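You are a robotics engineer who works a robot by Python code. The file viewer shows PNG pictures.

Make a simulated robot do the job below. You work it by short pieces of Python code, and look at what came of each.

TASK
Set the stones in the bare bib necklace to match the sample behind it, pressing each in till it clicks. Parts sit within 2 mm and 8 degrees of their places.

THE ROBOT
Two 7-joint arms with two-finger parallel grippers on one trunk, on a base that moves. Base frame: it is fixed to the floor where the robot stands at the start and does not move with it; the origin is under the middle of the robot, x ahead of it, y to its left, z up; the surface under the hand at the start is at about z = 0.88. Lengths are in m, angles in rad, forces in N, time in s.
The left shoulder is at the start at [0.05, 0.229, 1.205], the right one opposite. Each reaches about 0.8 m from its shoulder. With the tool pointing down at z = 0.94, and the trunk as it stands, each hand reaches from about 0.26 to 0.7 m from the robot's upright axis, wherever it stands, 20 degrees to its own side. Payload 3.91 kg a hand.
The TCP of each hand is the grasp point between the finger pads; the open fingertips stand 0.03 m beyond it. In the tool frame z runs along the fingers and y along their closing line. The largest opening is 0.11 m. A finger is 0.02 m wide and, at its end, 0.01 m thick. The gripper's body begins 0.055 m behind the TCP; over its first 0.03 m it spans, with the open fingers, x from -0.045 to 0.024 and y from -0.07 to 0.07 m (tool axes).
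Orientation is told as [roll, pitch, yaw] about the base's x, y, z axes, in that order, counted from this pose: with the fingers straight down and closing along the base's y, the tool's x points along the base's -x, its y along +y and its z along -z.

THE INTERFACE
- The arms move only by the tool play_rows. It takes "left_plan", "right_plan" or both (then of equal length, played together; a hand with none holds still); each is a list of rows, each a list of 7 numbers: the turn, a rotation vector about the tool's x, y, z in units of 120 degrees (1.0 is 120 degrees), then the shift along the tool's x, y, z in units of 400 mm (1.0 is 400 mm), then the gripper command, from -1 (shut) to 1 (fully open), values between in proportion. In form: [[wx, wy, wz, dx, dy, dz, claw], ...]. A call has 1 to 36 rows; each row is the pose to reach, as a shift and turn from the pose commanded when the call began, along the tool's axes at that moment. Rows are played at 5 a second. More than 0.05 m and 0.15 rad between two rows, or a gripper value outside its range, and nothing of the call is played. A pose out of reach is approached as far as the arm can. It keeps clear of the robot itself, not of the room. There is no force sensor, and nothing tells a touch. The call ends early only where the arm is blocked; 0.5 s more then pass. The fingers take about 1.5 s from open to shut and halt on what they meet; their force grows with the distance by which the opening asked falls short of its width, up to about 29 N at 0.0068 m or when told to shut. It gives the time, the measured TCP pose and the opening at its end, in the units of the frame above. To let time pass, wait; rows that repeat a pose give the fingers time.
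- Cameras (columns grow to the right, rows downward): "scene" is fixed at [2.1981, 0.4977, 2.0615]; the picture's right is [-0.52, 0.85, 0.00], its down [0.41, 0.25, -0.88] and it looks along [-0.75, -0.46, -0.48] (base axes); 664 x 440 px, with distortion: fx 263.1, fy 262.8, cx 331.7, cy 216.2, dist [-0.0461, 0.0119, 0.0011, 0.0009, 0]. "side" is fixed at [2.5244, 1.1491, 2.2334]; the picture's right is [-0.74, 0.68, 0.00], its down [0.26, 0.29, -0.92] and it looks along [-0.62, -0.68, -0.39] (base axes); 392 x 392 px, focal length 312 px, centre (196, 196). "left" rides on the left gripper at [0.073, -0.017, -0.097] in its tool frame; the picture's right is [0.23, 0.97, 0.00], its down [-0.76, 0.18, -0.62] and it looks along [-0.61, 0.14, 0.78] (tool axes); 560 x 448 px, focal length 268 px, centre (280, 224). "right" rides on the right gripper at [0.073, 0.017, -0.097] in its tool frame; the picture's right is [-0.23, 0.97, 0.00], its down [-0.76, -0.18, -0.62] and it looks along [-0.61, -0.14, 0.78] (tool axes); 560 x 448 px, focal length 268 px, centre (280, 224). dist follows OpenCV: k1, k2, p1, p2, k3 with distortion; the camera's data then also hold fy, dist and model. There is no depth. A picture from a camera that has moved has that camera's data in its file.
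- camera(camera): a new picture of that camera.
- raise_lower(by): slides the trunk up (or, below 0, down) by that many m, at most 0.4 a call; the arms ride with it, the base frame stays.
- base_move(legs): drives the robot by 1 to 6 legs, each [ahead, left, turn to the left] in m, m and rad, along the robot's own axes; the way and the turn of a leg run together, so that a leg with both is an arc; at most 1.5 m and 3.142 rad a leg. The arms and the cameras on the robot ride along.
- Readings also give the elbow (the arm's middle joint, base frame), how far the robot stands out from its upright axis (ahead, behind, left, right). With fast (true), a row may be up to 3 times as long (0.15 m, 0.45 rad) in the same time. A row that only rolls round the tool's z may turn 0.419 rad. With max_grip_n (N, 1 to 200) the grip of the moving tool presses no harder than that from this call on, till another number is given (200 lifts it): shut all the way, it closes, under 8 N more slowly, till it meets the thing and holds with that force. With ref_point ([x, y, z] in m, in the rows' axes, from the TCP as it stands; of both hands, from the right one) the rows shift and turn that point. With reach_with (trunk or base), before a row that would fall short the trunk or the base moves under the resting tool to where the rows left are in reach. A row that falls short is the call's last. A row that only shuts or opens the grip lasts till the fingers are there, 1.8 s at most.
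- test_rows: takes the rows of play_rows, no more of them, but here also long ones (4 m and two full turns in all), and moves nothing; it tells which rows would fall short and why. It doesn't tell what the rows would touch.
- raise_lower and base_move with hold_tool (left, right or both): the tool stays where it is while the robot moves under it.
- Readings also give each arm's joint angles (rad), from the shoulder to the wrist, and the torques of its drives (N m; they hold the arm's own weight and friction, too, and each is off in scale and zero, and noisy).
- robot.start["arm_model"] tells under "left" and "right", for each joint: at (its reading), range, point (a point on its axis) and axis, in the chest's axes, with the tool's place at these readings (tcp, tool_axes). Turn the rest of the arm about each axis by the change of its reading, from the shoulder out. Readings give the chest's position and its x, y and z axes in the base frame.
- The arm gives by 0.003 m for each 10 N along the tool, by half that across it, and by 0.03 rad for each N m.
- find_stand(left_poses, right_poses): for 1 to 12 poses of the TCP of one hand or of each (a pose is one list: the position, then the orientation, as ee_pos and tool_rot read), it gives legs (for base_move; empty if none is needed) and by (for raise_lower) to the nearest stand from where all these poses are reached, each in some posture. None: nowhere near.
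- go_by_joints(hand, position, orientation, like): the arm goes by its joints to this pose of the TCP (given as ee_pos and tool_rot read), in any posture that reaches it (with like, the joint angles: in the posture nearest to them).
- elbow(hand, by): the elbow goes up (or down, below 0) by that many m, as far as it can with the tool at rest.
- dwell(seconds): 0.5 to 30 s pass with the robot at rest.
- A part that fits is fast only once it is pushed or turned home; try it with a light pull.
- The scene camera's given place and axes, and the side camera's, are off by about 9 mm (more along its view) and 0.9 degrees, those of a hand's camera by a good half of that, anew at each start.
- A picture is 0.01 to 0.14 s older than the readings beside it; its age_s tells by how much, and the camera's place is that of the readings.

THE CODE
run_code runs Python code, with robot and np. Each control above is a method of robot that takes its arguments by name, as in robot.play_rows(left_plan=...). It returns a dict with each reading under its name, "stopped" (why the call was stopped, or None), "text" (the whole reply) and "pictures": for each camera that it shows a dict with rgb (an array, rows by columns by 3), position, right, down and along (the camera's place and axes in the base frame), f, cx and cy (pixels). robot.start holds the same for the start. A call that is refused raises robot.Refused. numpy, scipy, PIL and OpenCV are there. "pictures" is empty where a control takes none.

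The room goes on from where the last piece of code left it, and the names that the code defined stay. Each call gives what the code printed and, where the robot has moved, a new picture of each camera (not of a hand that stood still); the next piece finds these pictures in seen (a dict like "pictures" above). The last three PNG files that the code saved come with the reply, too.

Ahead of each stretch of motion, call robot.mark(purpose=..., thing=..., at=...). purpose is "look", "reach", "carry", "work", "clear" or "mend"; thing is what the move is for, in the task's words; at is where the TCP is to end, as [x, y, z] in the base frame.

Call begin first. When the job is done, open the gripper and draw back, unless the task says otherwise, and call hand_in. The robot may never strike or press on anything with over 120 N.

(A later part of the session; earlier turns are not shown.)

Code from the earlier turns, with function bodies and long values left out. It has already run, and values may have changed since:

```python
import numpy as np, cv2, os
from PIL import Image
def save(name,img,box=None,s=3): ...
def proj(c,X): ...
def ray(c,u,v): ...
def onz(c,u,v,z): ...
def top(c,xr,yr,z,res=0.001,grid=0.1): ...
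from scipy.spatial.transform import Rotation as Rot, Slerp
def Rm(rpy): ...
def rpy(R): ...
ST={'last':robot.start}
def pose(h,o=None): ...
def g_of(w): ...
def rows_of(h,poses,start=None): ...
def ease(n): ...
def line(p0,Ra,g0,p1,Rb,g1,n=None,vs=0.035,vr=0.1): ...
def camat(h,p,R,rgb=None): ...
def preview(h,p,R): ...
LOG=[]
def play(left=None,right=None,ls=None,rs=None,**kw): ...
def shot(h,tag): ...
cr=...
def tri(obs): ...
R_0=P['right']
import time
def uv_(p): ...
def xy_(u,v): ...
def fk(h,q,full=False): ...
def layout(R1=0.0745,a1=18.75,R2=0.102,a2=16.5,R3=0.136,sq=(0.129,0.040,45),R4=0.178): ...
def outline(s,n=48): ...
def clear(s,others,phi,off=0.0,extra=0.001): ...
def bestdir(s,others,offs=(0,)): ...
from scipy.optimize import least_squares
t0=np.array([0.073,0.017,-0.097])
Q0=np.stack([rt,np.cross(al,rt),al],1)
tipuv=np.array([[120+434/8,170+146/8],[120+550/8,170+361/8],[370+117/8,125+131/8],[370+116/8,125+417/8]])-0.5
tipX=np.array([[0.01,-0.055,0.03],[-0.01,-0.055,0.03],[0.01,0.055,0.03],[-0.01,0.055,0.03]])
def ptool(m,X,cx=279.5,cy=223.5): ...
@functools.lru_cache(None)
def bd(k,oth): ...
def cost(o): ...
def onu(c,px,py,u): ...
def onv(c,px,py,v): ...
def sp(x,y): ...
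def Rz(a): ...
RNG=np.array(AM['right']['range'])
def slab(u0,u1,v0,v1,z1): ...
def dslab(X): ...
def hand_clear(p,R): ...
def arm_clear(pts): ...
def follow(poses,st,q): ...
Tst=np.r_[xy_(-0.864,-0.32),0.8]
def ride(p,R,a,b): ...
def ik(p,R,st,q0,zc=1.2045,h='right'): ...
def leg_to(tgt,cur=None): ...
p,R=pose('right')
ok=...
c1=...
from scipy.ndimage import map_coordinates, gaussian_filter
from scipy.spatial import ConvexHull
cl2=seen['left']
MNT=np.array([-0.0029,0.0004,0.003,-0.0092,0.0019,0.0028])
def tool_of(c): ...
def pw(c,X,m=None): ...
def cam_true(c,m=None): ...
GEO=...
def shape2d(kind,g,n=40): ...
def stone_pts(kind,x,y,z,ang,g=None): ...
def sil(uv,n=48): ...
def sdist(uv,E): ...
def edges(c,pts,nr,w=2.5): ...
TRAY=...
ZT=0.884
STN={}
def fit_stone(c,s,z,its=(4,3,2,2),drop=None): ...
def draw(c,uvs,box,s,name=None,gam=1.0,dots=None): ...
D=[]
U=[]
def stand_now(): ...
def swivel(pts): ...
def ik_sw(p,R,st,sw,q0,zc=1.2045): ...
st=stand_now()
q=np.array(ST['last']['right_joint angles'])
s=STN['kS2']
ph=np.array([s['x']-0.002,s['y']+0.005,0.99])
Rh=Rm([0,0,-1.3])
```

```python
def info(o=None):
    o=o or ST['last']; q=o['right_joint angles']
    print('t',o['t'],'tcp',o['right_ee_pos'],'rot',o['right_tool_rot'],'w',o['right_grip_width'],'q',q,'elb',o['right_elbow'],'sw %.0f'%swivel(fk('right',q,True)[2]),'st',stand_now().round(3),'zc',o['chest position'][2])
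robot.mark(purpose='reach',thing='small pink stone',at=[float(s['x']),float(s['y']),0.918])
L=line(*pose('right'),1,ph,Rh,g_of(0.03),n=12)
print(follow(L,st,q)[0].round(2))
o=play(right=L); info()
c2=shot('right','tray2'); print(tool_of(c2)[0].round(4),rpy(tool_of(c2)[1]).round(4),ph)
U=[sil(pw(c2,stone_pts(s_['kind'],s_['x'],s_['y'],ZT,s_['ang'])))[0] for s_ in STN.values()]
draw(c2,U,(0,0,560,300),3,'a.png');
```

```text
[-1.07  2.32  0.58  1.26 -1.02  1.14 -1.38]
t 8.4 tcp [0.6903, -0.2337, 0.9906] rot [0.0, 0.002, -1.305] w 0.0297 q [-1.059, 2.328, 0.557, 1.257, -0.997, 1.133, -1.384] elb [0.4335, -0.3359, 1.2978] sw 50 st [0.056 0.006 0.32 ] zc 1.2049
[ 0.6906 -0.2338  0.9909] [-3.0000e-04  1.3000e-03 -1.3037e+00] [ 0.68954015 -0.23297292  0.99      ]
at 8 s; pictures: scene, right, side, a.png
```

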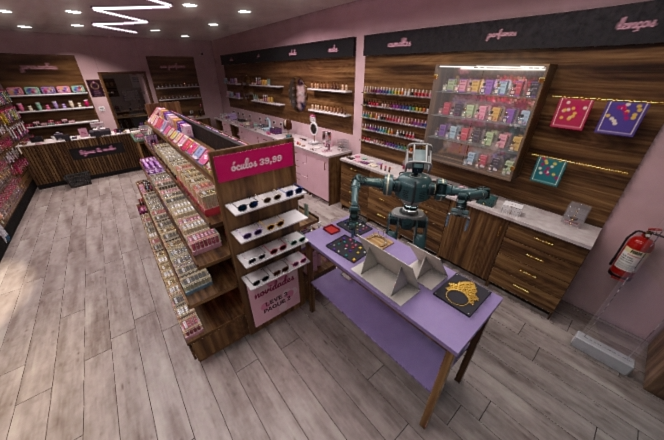

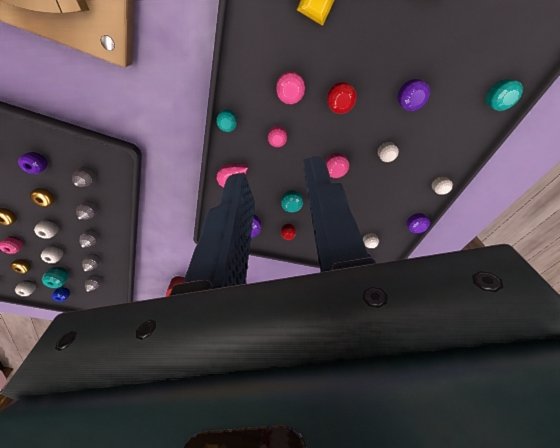

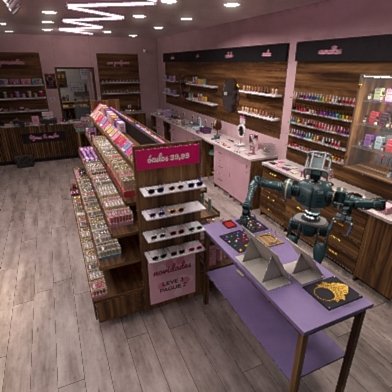

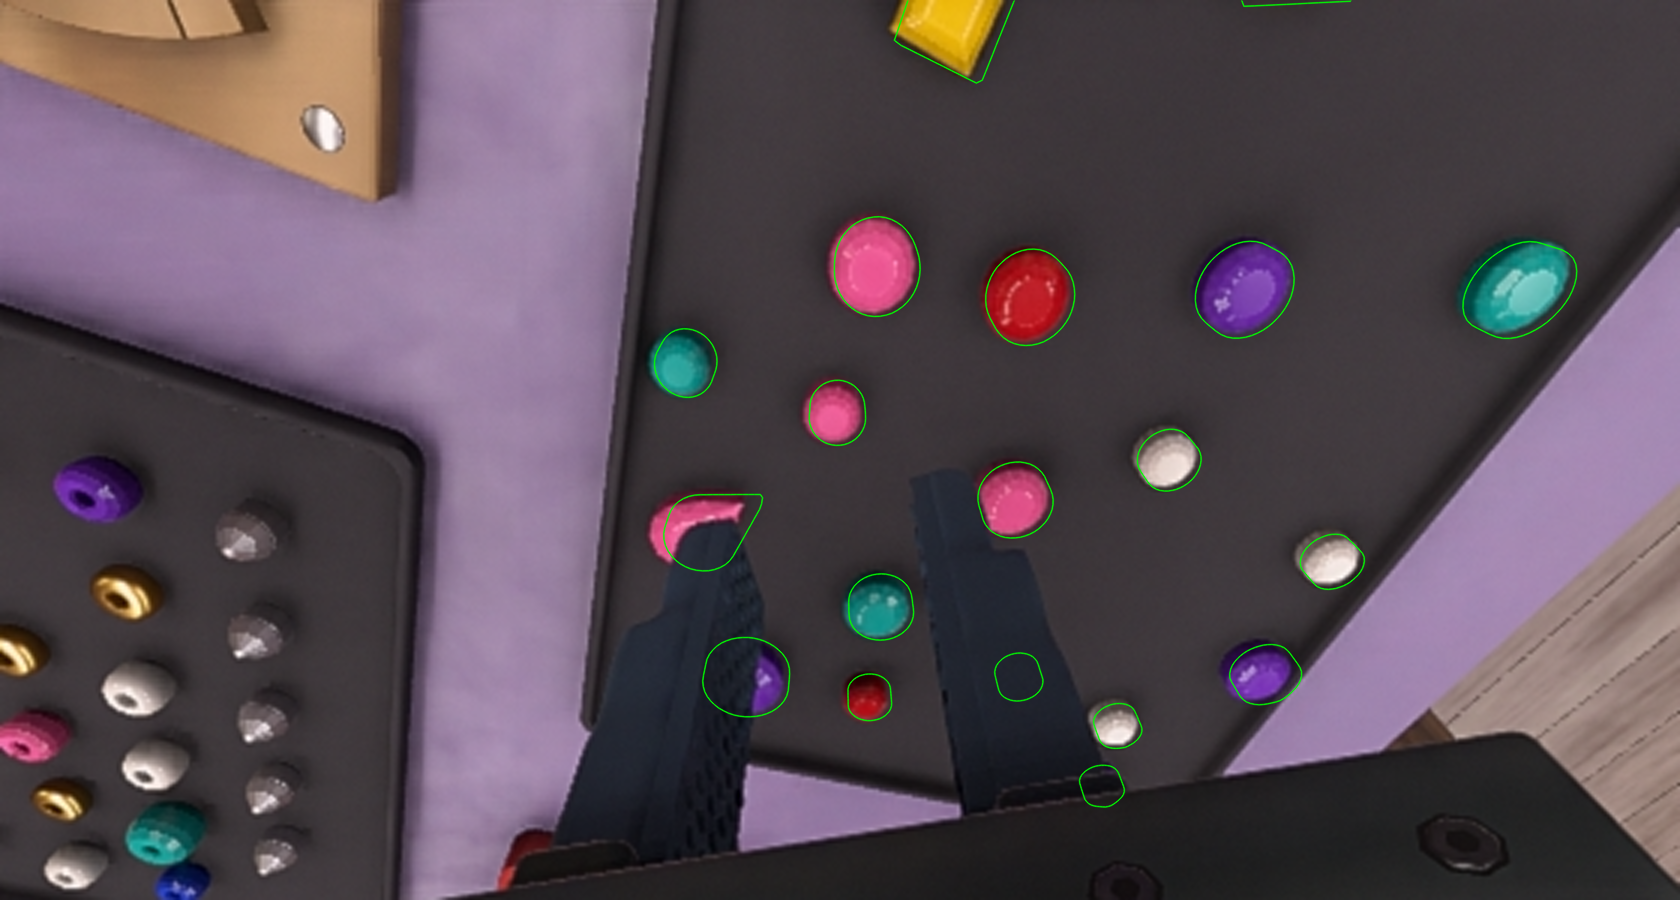

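```python
def finger_polys(w,m=None):
    m=MNT if m is None else m; out=[]
    for sg in(-1,1):
        for z0,z1,th in((0.012,0.03,0.0105),(-0.06,0.012,0.016)):
            B=np.array([[x,sg*(w/2+y),z] for x in(-0.0105,0.0105) for y in(0,th) for z in(z0,z1)]); out.append(ptool(m,B))
    return out
def hidden(E,w,mar=1.5):
    h=(E[:,1]>303-E[:,0]*0.117-12+8)|(E[:,0]<2)|(E[:,0]>557)|(E[:,1]<2)
    for u in finger_polys(w): h|=sdist(u,E)<mar
    return h
R_0['w']=0.11; cr['w']=0.11; c1['w']=0.11; c2['w']=0.0297
STN['pear']['x']-=0.003; STN['pear']['y']-=0.0005; GEO['pear']=[0.010,0.007,0.004,0.018]; GEO['square'][0]=0.0085
tip2uv=np.array([[738,519],[764,605],[909,478]])/3-0.5
tip2X=np.array([[0.01,-0.01485,0.03],[-0.01,-0.01485,0.03],[0.01,0.01485,0.03]])
def pwd(c,X,m,d):
    if 'tp' not in c: c['tp'],c['tR']=tool_of(c)
    return ptool(m,(np.asarray(X)-c['tp']-d[:3])@(Rot.from_rotvec(d[3:]).as_matrix()@c['tR']))
def tray_ba(views,keys,rounds=3):
    global MNT,ZT
    Dv=np.array([c.get('d',np.zeros(6)) for c in views]); kinds=list(GEO)
    for rd in range(rounds):
        OB=[]
        for i,c in enumerate(views):
            for j,k in enumerate(keys):
                s=STN[k]
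                if s.get('gone') is not None and c.get('n',0)>=s['gone']: continue
                X=stone_pts(s['kind'],s['x'],s['y'],ZT,s['ang'])
                if ((X-cam_true(c)['position'])@c['along']).min()<0.03: continue
                pts,nr=sil(pwd(c,X,MNT,Dv[i]),32); ok=~hidden(pts,c['w'],3)
                if ok.sum()<20: continue
                E,G=edges(c,pts[ok],nr[ok],3 if rd==0 else 1.5); OB.append((i,j,E))
        def unpack(a):
            m=a[:6]*1e-3; z=ZT+a[6]*1e-3; hw=0.01+a[7]*1e-3; n=8; G={}
            for kk in kinds: G[kk]=np.array(GEO[kk])+a[n:n+len(GEO[kk])]*1e-3; n+=len(GEO[kk])
            dv=a[n:n+6*len(views)].reshape(-1,6)*1e-3; n+=6*len(views)
            return m,z,hw,G,dv,a[n:].reshape(-1,3)*[1e-3,1e-3,0.03]
        def f(a):
            m,z,hw,G,dv,ds=unpack(a); r=[]
            for i,j,E in OB:
                s=STN[keys[j]]; r.append(sdist(pwd(views[i],stone_pts(s['kind'],s['x']+ds[j,0],s['y']+ds[j,1],z,s['ang']+ds[j,2],G[s['kind']]),m,dv[i]),E)/0.8)
            r=np.concatenate(r); r=np.sign(r)*np.sqrt(2*0.4*(np.sqrt(0.16+r*r)-0.4))
            sc=[hw/0.01,1,1]
            return np.r_[r,(ptool(m,tipX*sc)-tipuv).ravel()/0.4,(ptool(m,tip2X*sc)-tip2uv).ravel()/0.5,m[:3]/0.004,m[3:]/0.008,(dv/[4e-4,4e-4,4e-4,1e-3,1e-3,1e-3]).ravel(),a[8:24]/2,ds[:,2]*3,a[7]/1]
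        a0=np.zeros(24+6*len(views)+3*len(keys)); a0[:6]=MNT*1e3; a0[24:24+6*len(views)]=Dv.ravel()*1e3
        r=least_squares(f,a0,max_nfev=5,diff_step=None,x_scale=1.0)
        MNT,ZT,hw,G,Dv,ds=unpack(r.x)
        for kk in kinds: GEO[kk]=list(G[kk])
        for j,k in enumerate(keys):
            STN[k]['x']+=ds[j,0]; STN[k]['y']+=ds[j,1]; STN[k]['ang']+=ds[j,2]*(STN[k]['kind'] in('square','pear'))
        sd=np.sqrt(np.diag(np.linalg.pinv(r.jac.T@r.jac)))
        print(len(OB),round(r.cost,1),MNT.round(4),round(ZT,4),round(hw,4),sd[:7].round(2))
    for c,d in zip(views,Dv): c['d']=d; print((d*1e3).round(1))
    print({k:(np.array(v)*1e3).round(2).tolist() for k,v in GEO.items()})
    print((ptool(MNT,tipX*[hw/0.01,1,1])-tipuv).round(2).tolist(),(ptool(MNT,tip2X*[hw/0.01,1,1])-tip2uv).round(2).tolist())
t_=time.time(); tray_ba([R_0,cr,c1,c2],list(STN),2); print(time.time()-t_)
U=[sil(pwd(c2,stone_pts(s_['kind'],s_['x'],s_['y'],ZT,s_['ang']),MNT,c2['d']))[0] for s_ in STN.values()]
draw(c2,U+[u[ConvexHull(u).vertices] for u in finger_polys(0.0297)],(200,60,460,260),6,'a.png',0.7);
U=[sil(pwd(cr,stone_pts(s_['kind'],s_['x'],s_['y'],ZT,s_['ang']),MNT,cr['d']))[0] for s_ in STN.values()]
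draw(cr,U,(185,60,455,210),6,'b.png',0.7);
```

```text
64 348.0 [-0.0035  0.0002  0.003  -0.006   0.0022  0.0034] 0.8854 0.0095 [0.25 0.28 0.26 1.5  1.67 1.4  0.71]
63 182.3 [-0.0035 -0.0001  0.0029 -0.0052  0.0038  0.0049] 0.8853 0.0095 [0.24 0.27 0.25 1.41 1.64 1.37 0.69]
[-0.1 -0.3 -0.2 -0.8  0.7 -0.4]
[ 0.4  0.3 -0.1  0.5 -0.3  0.7]
[-0.3 -0.   0.2  0.4 -0.1 -0.3]
[-0.   0.   0.1 -0.4 -0.3 -0.3]
{'small': [6.61, 7.19, 3.62], 'medium': [9.02, 6.69, 3.59], 'big': [12.57, 6.72, 5.0], 'square': [8.09, 7.19, 3.67], 'pear': [8.91, 7.8, 1.64, 19.27]}
[[-0.43, -0.11], [0.52, 0.44], [0.2, 0.43], [-0.02, -1.04]] [[-0.61, -0.58], [1.2, 0.43], [-0.81, 0.62]]
59.768754959106445
at 8 s; pictures: a.png, b.png
```

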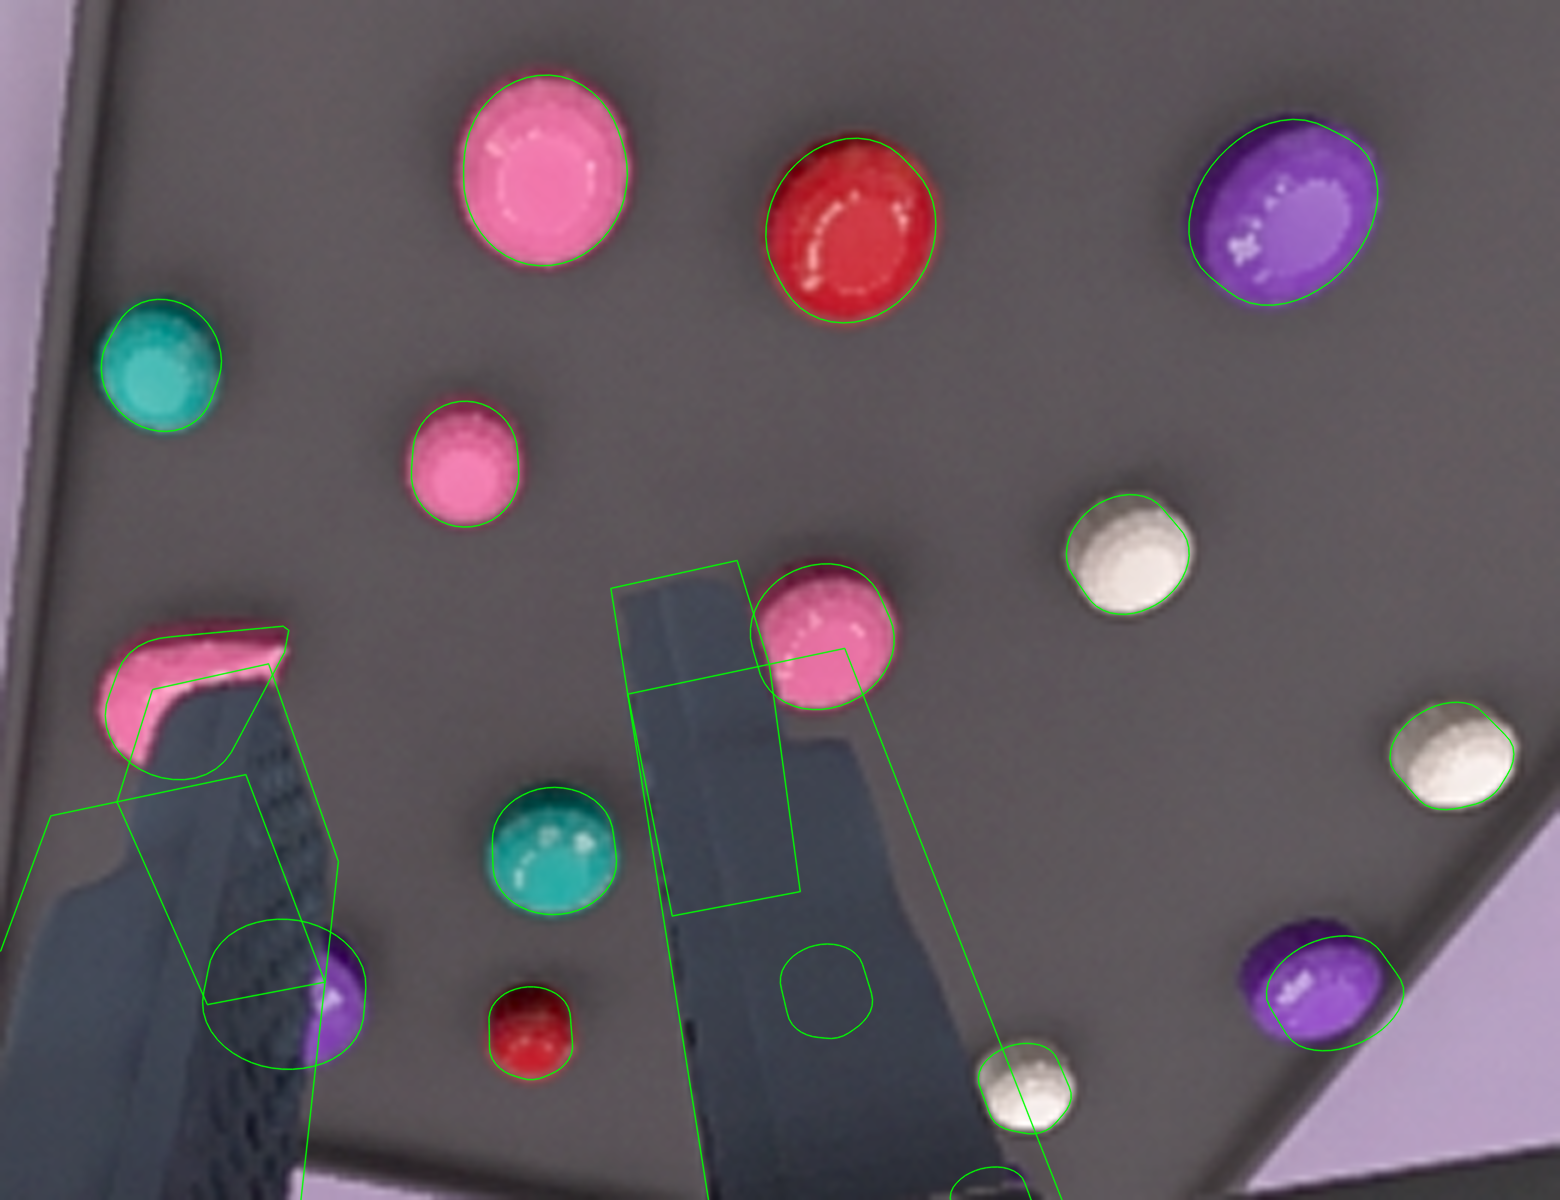

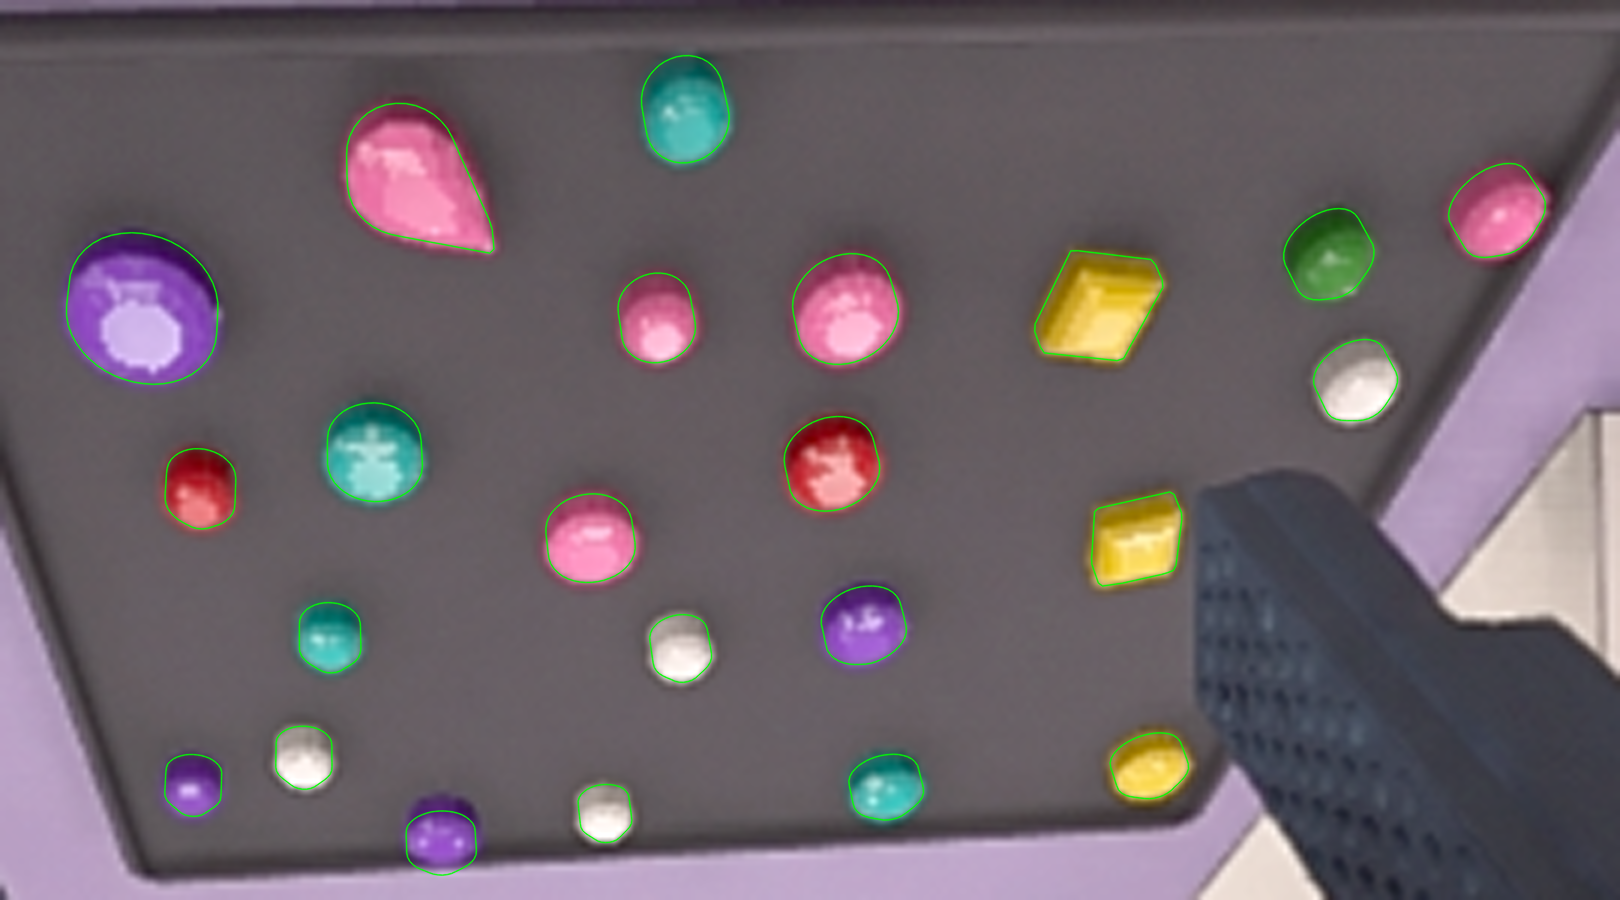

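```python
def est(c):
    p,R=tool_of(c); d=c.get('d',np.zeros(6)); return p+d[:3],Rot.from_rotvec(d[3:]).as_matrix()@R
STN['pM1']['x']-=0.003; STN['pM1']['y']+=0.001
s=STN['kS2']; p,R=est(c2); Rg=Rm([0,0,-1.3]); pg=np.array([s['x'],s['y'],ZT+0.004+0.03]); print(pg)
mid=np.r_[pg[:2],pg[2]+0.03]
L=line(p,R,g_of(0.03),mid,Rg,g_of(0.025),n=2)+line(mid,Rg,g_of(0.025),pg,Rg,g_of(0.025),n=4)
o=play(right=L,rs=(p,R)); info()
c3=shot('right','tray3'); c3['w']=o['right_grip_width']; print(tool_of(c3)[0].round(4),rpy(tool_of(c3)[1]).round(4))
U=[sil(pw(c3,stone_pts(s_['kind'],s_['x'],s_['y'],ZT,s_['ang'])))[0] for k_,s_ in STN.items() if s_['y']<-0.18]
draw(c3,U,(150,60,450,270),5,'a.png',0.7);
```

```text
[ 0.69044184 -0.23712336  0.91926001]
t 10.1 tcp [0.6899, -0.2366, 0.9183] rot [0.001, 0.002, -1.294] w 0.0251 q [-1.15, 2.464, 0.316, 1.211, -0.738, 0.894, -1.522] elb [0.456, -0.3036, 1.284] sw 32 st [0.055 0.005 0.32 ] zc 1.2021
[ 0.6897 -0.2367  0.9184] [-3.0000e-04  3.0000e-04 -1.2932e+00]
at 10 s; pictures: scene, right, side, a.png
```

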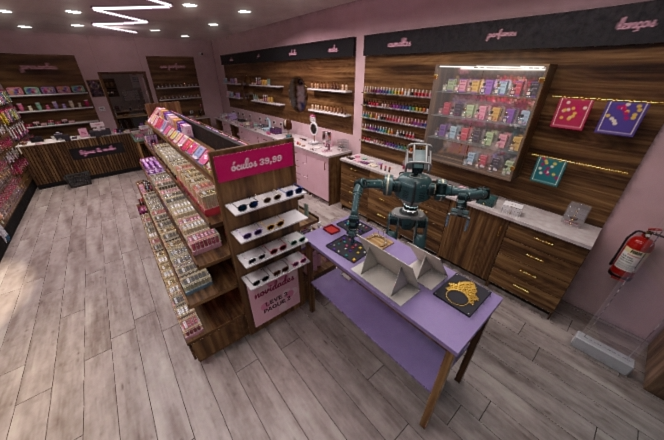

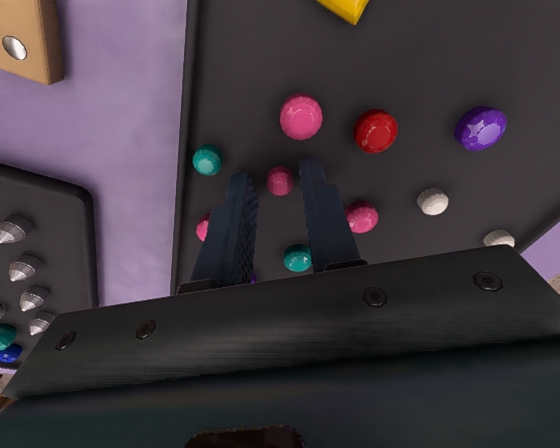

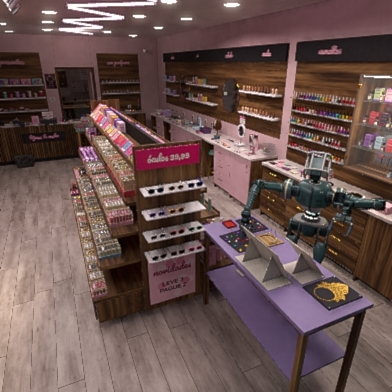

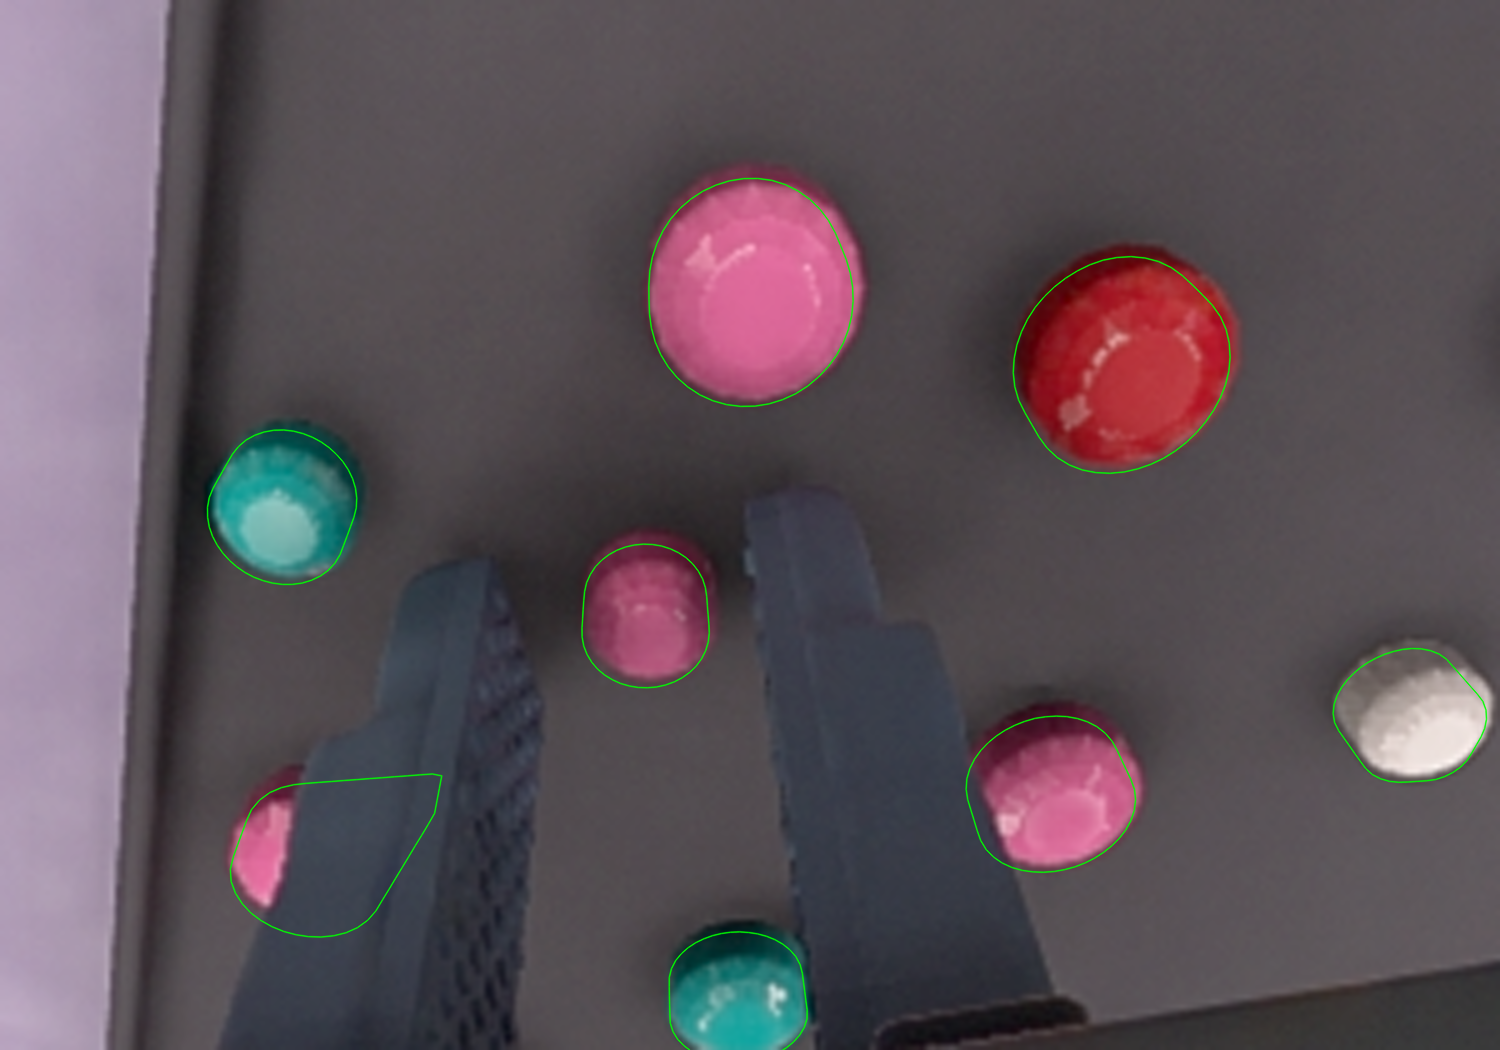

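```python
def edges2(c,pts,nr,col,w=3.0):
    if 'fl' not in c: c['fl']=c['rgb'].astype(float)
    s=np.arange(w+1.5,-w-2.01,-0.125); XY=pts[:,None]+nr[:,None]*s[None,:,None]
    V=np.stack([map_coordinates(c['fl'][...,k],[XY[...,1],XY[...,0]],order=1,mode='nearest') for k in range(3)],-1)
    if col=='white': D=V.mean(2); D=D-D[:,:6].mean(1,keepdims=True)
    else:
        C=V-V.mean(2,keepdims=True); D=np.linalg.norm(C-C[:,:6].mean(1,keepdims=True),axis=2)
    E=[];ok=[]
    for k in range(len(pts)):
        d=D[k]; i=np.argmax(d>10) if (d>10).any() else -1
        if i<6: E.append(pts[k]); ok.append(False); continue
        for _ in range(4):
            j=min(i+11,len(s)-1); lv=0.5*d[j]; i2=np.argmax(d>lv)
            if i2==i or i2<1: break
            i=i2
        E.append(pts[k]+nr[k]*(s[i]+0.06)); ok.append(abs(s[i])<=w and d[j]>14)
    return np.array(E),np.array(ok)
def rotv(w):
    th=np.linalg.norm(w); K=np.array([[0,-w[2],w[1]],[w[2],0,-w[0]],[-w[1],w[0],0]])
    return np.eye(3)+K+0.5*K@K if th<1e-4 else np.eye(3)+np.sin(th)/th*K+(1-np.cos(th))/th**2*K@K
def ptool(m,X,cx=279.5,cy=223.5):
    d=(np.asarray(X)-(t0+m[:3]))@(Q0@rotv(m[3:6]))
    return np.stack([cx+267.7*d[...,0]/d[...,2],cy+267.7*d[...,1]/d[...,2]],-1)
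def pwd(c,X,m=None,d=None):
    m=MNT if m is None else m; d=c.get('d',np.zeros(6)) if d is None else d
    if 'tp' not in c: c['tp'],c['tR']=tool_of(c)
    return ptool(m,(np.asarray(X)-c['tp']-d[:3])@(rotv(d[3:])@c['tR']))
def stone_obs(c,s,z,w=3,n=32,d=None):
    X=stone_pts(s['kind'],s['x'],s['y'],z,s['ang'])
    if ((X-c['position'])@c['along']).min()<0.03: return None
    uv=pwd(c,X,None,d); pts,nr=sil(uv,n); ok=~hidden(pts+nr*3,c['w'],2)&~hidden(pts,c['w'],2)
    if ok.sum()<0.6*n: return None
    E,k=edges2(c,pts[ok],nr[ok],s['col'],w); nr=nr[ok][k]; E=E[k]
    if len(E)<0.4*n: return None
    return E,nr,(nr@uv.T).argmax(1)
def rob(r,f=0.4): return np.sign(r)*np.sqrt(2*f*(np.sqrt(f*f+r*r)-f))
def tray_ba(views,keys,rounds=3):
    global MNT,ZT
    Dv=np.array([c.get('d',np.zeros(6)) for c in views]); kinds=list(GEO)
    for rd in range(rounds):
        OB=[]
        for i,c in enumerate(views):
            for j,k in enumerate(keys):
                s=STN[k]
                if k in c.get('gone',()): continue
                ob=stone_obs(c,s,ZT,3.5 if rd==0 else 2,d=Dv[i])
                if ob is not None: OB.append((i,j,*ob))
        def unpack(a):
            m=a[:6]*1e-3; z=ZT+a[6]*1e-3; hw=0.01+a[7]*1e-3; n=8; G={}
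            for kk in kinds: G[kk]=np.array(GEO[kk])+a[n:n+len(GEO[kk])]*1e-3; n+=len(GEO[kk])
            dv=a[n:n+6*len(views)].reshape(-1,6)*1e-3; n+=6*len(views)
            return m,z,hw,G,dv,a[n:].reshape(-1,3)*[1e-3,1e-3,0.03]
        def f(a):
            m,z,hw,G,dv,ds=unpack(a); r=[]
            XS=[stone_pts(STN[k]['kind'],STN[k]['x']+ds[j,0],STN[k]['y']+ds[j,1],z,STN[k]['ang']+ds[j,2],G[STN[k]['kind']]) for j,k in enumerate(keys)]
            for i,c in enumerate(views):
                ob=[b for b in OB if b[0]==i]
                uv=pwd(c,np.vstack([XS[b[1]][b[4]] for b in ob]),m,dv[i]); r.append(((np.vstack([b[2] for b in ob])-uv)*np.vstack([b[3] for b in ob])).sum(1)+a[-1]*0)
            r=rob(np.concatenate(r)/0.8); sc=[hw/0.01,1,1]
            return np.r_[r,(ptool(m,tipX*sc)-tipuv).ravel()/0.4,(ptool(m,tip2X*sc)-tip2uv).ravel()/0.6,m[:3]/0.004,m[3:]/0.008,(dv/[4e-4,4e-4,4e-4,1e-3,1e-3,1e-3]).ravel(),a[8:24]/1,ds[:,2]*3,ds[:,0]*100,ds[:,1]*100,a[7]/1]
        a0=np.zeros(24+6*len(views)+3*len(keys)); a0[:6]=MNT*1e3; a0[24:24+6*len(views)]=Dv.ravel()*1e3
        r=least_squares(f,a0,max_nfev=6)
        MNT,ZT,hw,G,Dv,ds=unpack(r.x)
        for kk in kinds: GEO[kk]=list(G[kk])
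        for j,k in enumerate(keys):
            STN[k]['x']+=ds[j,0]; STN[k]['y']+=ds[j,1]; STN[k]['ang']+=ds[j,2]*(STN[k]['kind'] in('square','pear'))
        sd=np.sqrt(np.diag(np.linalg.pinv(r.jac.T@r.jac)))
        print(len(OB),round(r.cost,1),MNT.round(4),round(ZT,4),round(hw,4),sd[:7].round(2))
    for c,d in zip(views,Dv): c['d']=d; print((d*1e3).round(1))
    print({k:(np.array(v)*1e3).round(2).tolist() for k,v in GEO.items()})
    print((ptool(MNT,tipX*[hw/0.01,1,1])-tipuv).round(2).tolist(),(ptool(MNT,tip2X*[hw/0.01,1,1])-tip2uv).round(2).tolist())
t_=time.time(); tray_ba([R_0,cr,c1,c2,c3],list(STN),3); print(time.time()-t_)
def show_tray(c,box,s,name):
    U=[sil(pwd(c,stone_pts(s_['kind'],s_['x'],s_['y'],ZT,s_['ang'])))[0] for k_,s_ in STN.items() if k_ not in c.get('gone',()) and (np.r_[s_['x'],s_['y'],ZT]-c['position'])@c['along']>0.04]
    return draw(c,U,box,s,name,0.7)
show_tray(c3,(150,60,520,280),4,'a.png'); show_tray(cr,(185,60,455,210),6,'b.png')
p,R=est(c3); print('stone in tool',(R.T@(np.r_[s['x'],s['y'],ZT]-p)*1000).round(2))
```

```text
68 120.0 [-0.003  -0.0003  0.0029 -0.0079  0.0058  0.0048] 0.8845 0.0095 [0.23 0.25 0.24 1.22 1.47 1.31 0.51]
69 79.8 [-0.003  -0.0003  0.0028 -0.0077  0.0061  0.0051] 0.8844 0.0095 [0.22 0.24 0.24 1.18 1.45 1.3  0.49]
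69 80.7 [-0.003  -0.0004  0.0028 -0.0077  0.0061  0.0052] 0.8843 0.0095 [0.22 0.25 0.24 1.18 1.45 1.3  0.49]
[ 0.2 -0.3  0.1 -0.3 -0.6 -0.8]
[ 0.2  0.3 -0.4  0.1  0.1  0.8]
[-0.6 -0.  -0.   0.1  0.2 -0.1]
[ 0.3  0.3 -0.1  0.1 -0.3 -0.5]
[-0.1 -0.2  0.4  0.1  0.1  0.2]
{'small': [6.95, 7.44, 3.48], 'medium': [9.44, 7.43, 3.88], 'big': [12.84, 6.96, 5.0], 'square': [8.28, 7.83, 3.95], 'pear': [10.02, 7.97, 1.64, 19.07]}
[[-0.35, -0.2], [0.65, 0.45], [0.02, 0.52], [-0.26, -0.88]] [[-0.54, -0.62], [1.28, 0.48], [-0.81, 0.62]]
13.977174758911133
stone in tool [-0.04  1.32 34.43]
at 10 s; pictures: a.png, b.png
```

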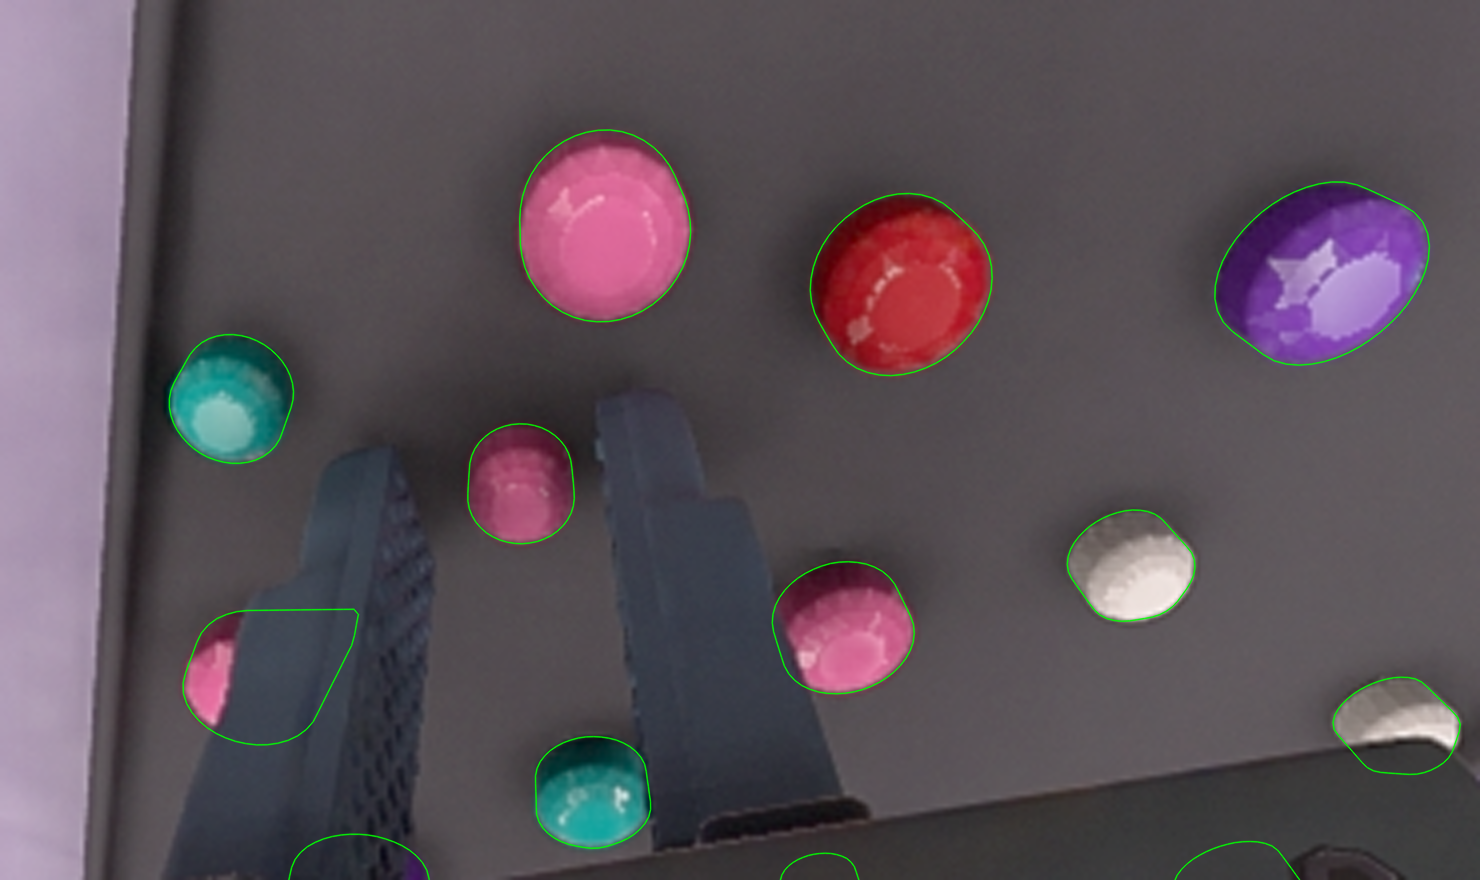

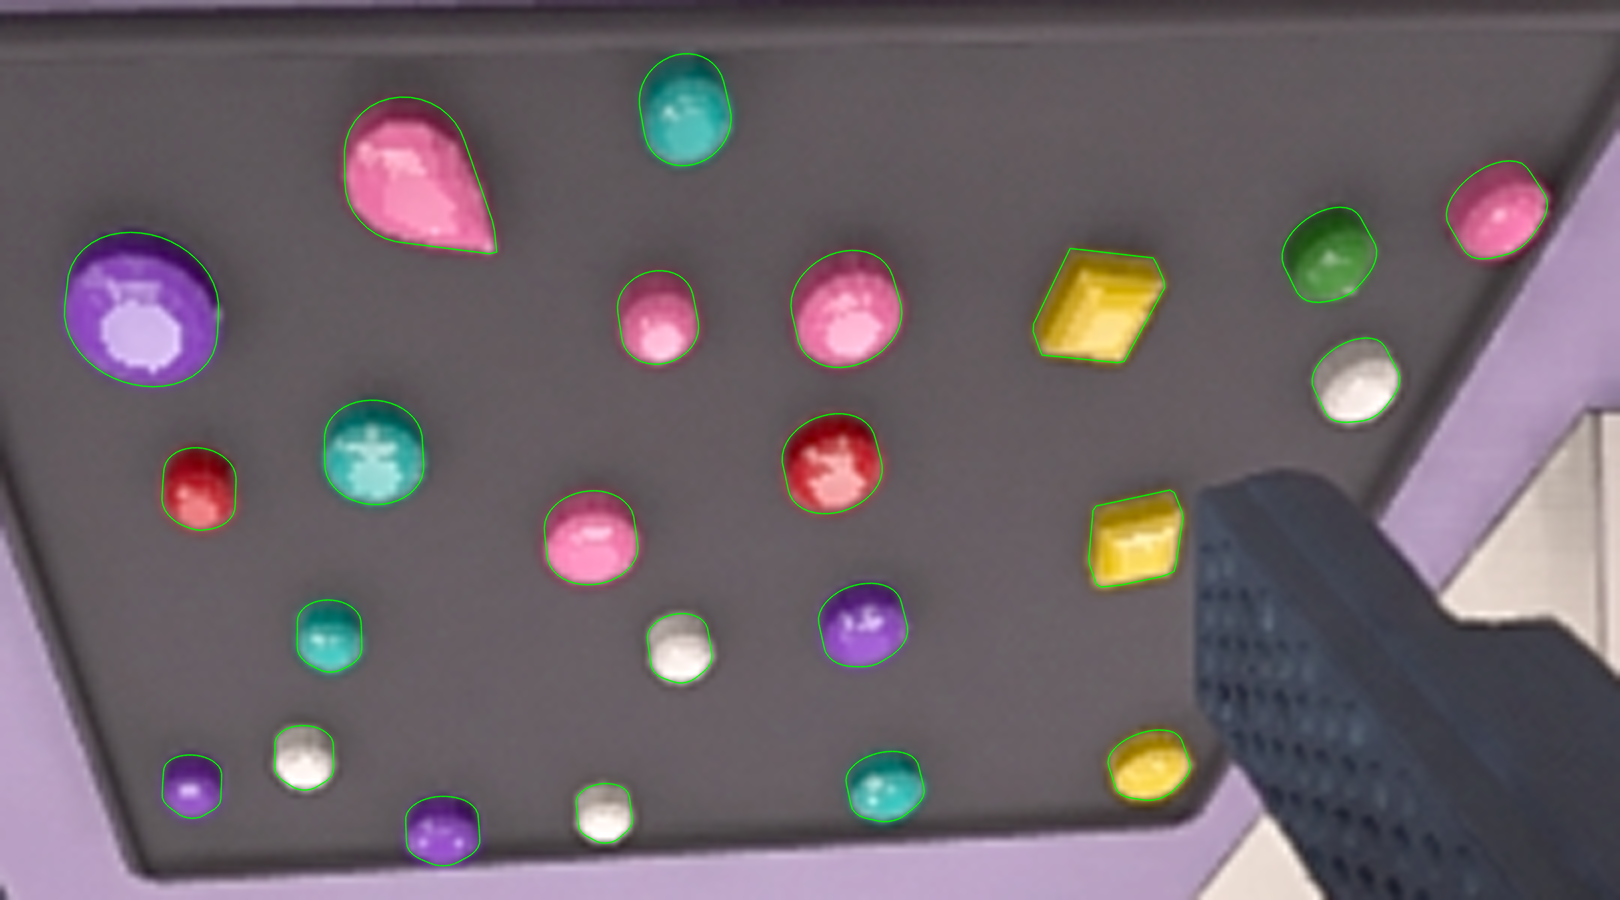

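```python
pg=np.array([s['x'],s['y'],ZT+0.0338])
o=play(right=[(pg,R,g_of(0.025)),(pg,R,-1.0)],rs=(p,R),max_grip_n=20); info()
c4=shot('right','grip'); c4['w']=o['right_grip_width']; print(tool_of(c4)[0].round(4),rpy(tool_of(c4)[1]).round(4),pg)
def fit_view(c,keys=None,ws=(3.5,2,2)):
    d=c.get('d',np.zeros(6))
    for w in ws:
        OB=[]
        for k,s_ in STN.items():
            if k in c.get('gone',()): continue
            ob=stone_obs(c,s_,ZT,w,d=d)
            if ob is not None: OB.append((stone_pts(s_['kind'],s_['x'],s_['y'],ZT,s_['ang'])[ob[2]],ob[0],ob[1]))
        if not OB: c['d']=d; return 0,0
        X,E,N=[np.vstack([b[i] for b in OB]) for i in range(3)]
        r=least_squares(lambda a:np.r_[rob(((E-pwd(c,X,None,a*1e-3))*N).sum(1)/0.8),a/[.5,.5,.5,1,1,1]],d*1e3); d=r.x*1e-3
    c['d']=d; return len(OB),round(float(np.sqrt(np.mean(r.fun**2))*0.8),2)
c4['gone']={'kS2'}; print(fit_view(c4),(c4['d']*1e3).round(2))
p,R=est(c4); hs=R.T@(np.r_[s['x'],s['y'],ZT]-p); print('stone in tool',(hs*1000).round(2))
c4['gone']=set(); show_tray(c4,(220,110,350,240),9,'a.png'); c4['gone']={'kS2'}
```

```text
t 11.1 tcp [0.6918, -0.2364, 0.9178] rot [0.002, 0.003, -1.294] w 0.0127 q [-1.157, 2.468, 0.321, 1.203, -0.738, 0.899, -1.524] elb [0.4553, -0.3003, 1.2809] sw 32 st [0.055 0.005 0.32 ] zc 1.2023
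[ 0.6922 -0.2348  0.9188] [-6.0000e-04  1.7000e-03 -1.2929e+00] [ 0.69092762 -0.23666332  0.91814703]
(6, 0.32) [-0.79 -1.21  0.72 -0.12 -0.08 -0.56]
stone in tool [-0.55 -0.59 35.16]
at 11 s; pictures: scene, right, side, a.png
```

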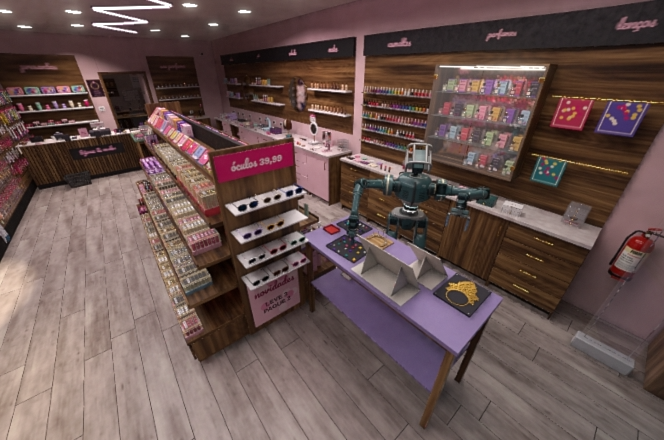

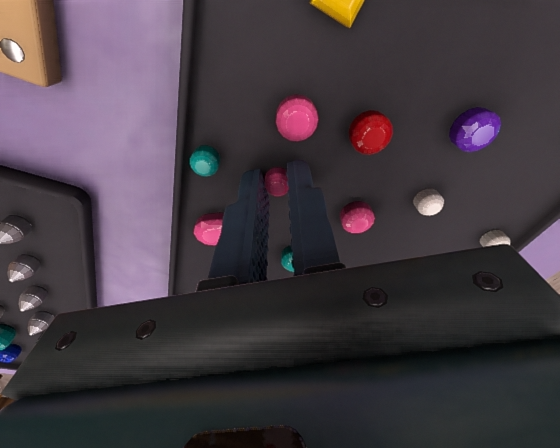

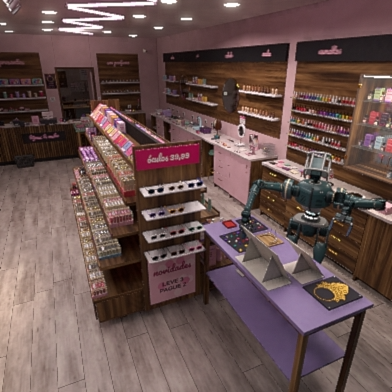

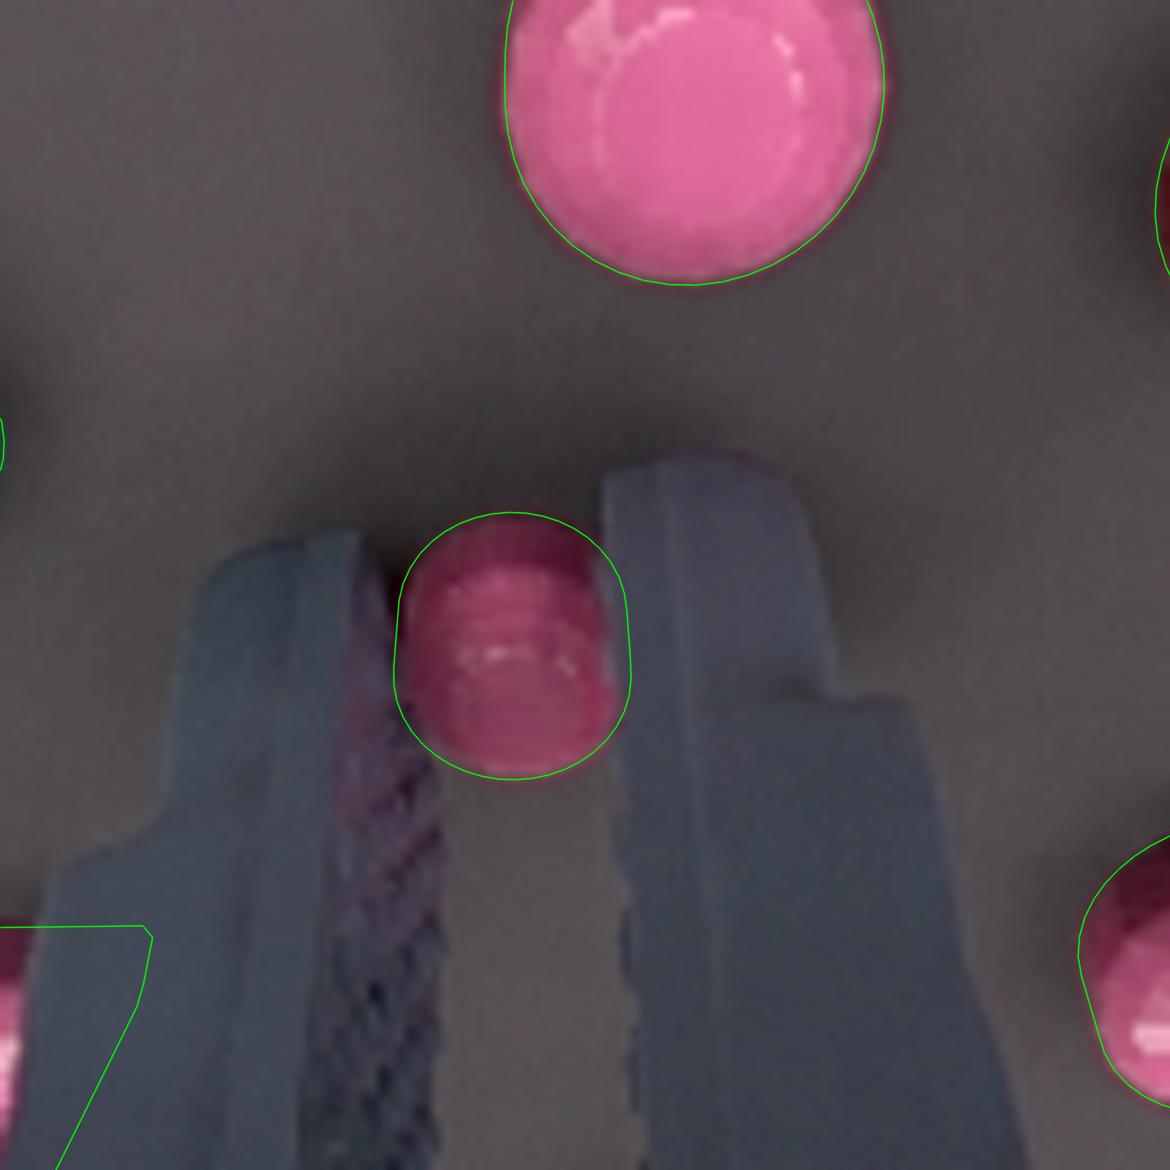

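```python
def arc(cur,leg,n=16):
    out=[]
    for t in np.linspace(0,1,n+1)[1:]:
        th=leg[2]*t; d=np.array(leg[:2])*t
        if abs(th)>1e-6: d=np.array([[np.sin(th),-(1-np.cos(th))],[1-np.cos(th),np.sin(th)]])/th@d
        out.append(np.r_[cur[:2]+Rz(cur[2])[:2,:2]@d,cur[2]+th])
    return out
def drive_check(p,R,q,cur,tgt):
    pts=fk('right',q,True)[2]; mc=ma=1; mv=-9
    for st in arc(cur,leg_to(tgt,cur),24):
        pp,RR=ride(p,R,cur,st); mc=min(mc,hand_clear(pp,RR)); ma=min(ma,arm_clear(pts@Rz(st[2]).T+[st[0],st[1],1.2045])); mv=max(mv,uv_(st)[1])
    return round(mc,3),round(ma,3),round(mv,3)
def path(way,vs=0.04,vr=0.12,n=None):
    # smooth path through waypoints (p,R,g): quadratic corner rounding, eased timing
    Ps=np.array([w[0] for w in way],float); Rs=[w[1] for w in way]; gs=np.array([w[2] for w in way],float)
    seg=[max(np.linalg.norm(Ps[i+1]-Ps[i])/vs,Rot.from_matrix(Rs[i].T@Rs[i+1]).magnitude()/vr,0.3) for i in range(len(way)-1)]
    cs=np.r_[0,np.cumsum(seg)]; n=n or int(max(2,np.ceil(cs[-1]*1.15))); sl=Slerp(cs,Rot.from_matrix(Rs)); out=[]
    t=np.arange(1,n+1)/n; ss=(0.7*t+0.3*(0.5-0.5*np.cos(np.pi*t)))*cs[-1]
    for s_ in np.minimum(ss,cs[-1]):
        out.append((np.array([np.interp(s_,cs,Ps[:,k]) for k in range(3)]),sl(s_).as_matrix(),float(np.interp(s_,cs,gs))))
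    return out
cur=stand_now(); q=np.array(ST['last']['right_joint angles'])
Nst=np.r_[xy_(-0.36,-0.435),0.95]; RN=Rm([0,0,-1.89]); pN=np.r_[xy_(-0.135,0.07),1.09]
pT,RT=ride(pN,RN,Nst,cur); print(pT,uv_(pT),rpy(RT))
L=path([(p,R,-1),(p+[0,0,0.04],R,-1),(pT,RT,-1)]); print(len(L))
q1,me,mc,ma,pts=follow(L,cur,q); print(q1.round(2),me,mc,ma,swivel(pts))
print(leg_to(Nst),drive_check(pT,RT,q1,cur,Nst))
q2,me,mc,ma,pts=follow(path([(pN,RN,0),(np.r_[0.792,0.523,0.925],RN,0)]),Nst,q1); print(q2.round(2),me,mc,ma,swivel(pts))
print(robot.test_rows(right_plan=rows_of('right',L,(p,R)))['text'])
```

```text
[ 0.53199926 -0.27464364  1.09      ] [-1.04613221  0.16375891] [ 0.          0.         -2.52049464]
13
[-0.19  2.54 -0.26  1.96 -0.66  0.92 -0.28] 0.00019626037542664224 0.1315692394603724 0.18373929667802952 29.705760285492033
[0.43871342147787395, 0.383527499368293, 0.6304946431082872] (np.float64(0.001), np.float64(0.128), np.float64(-0.356))
[-0.47  2.21 -0.46  1.8  -0.89  0.6  -0.44] 0.00017203100176613732 0.0458115049178959 0.0679873489666122 26.564830116147704
every row is in reach
at 11 s; pictures: scene, side
```

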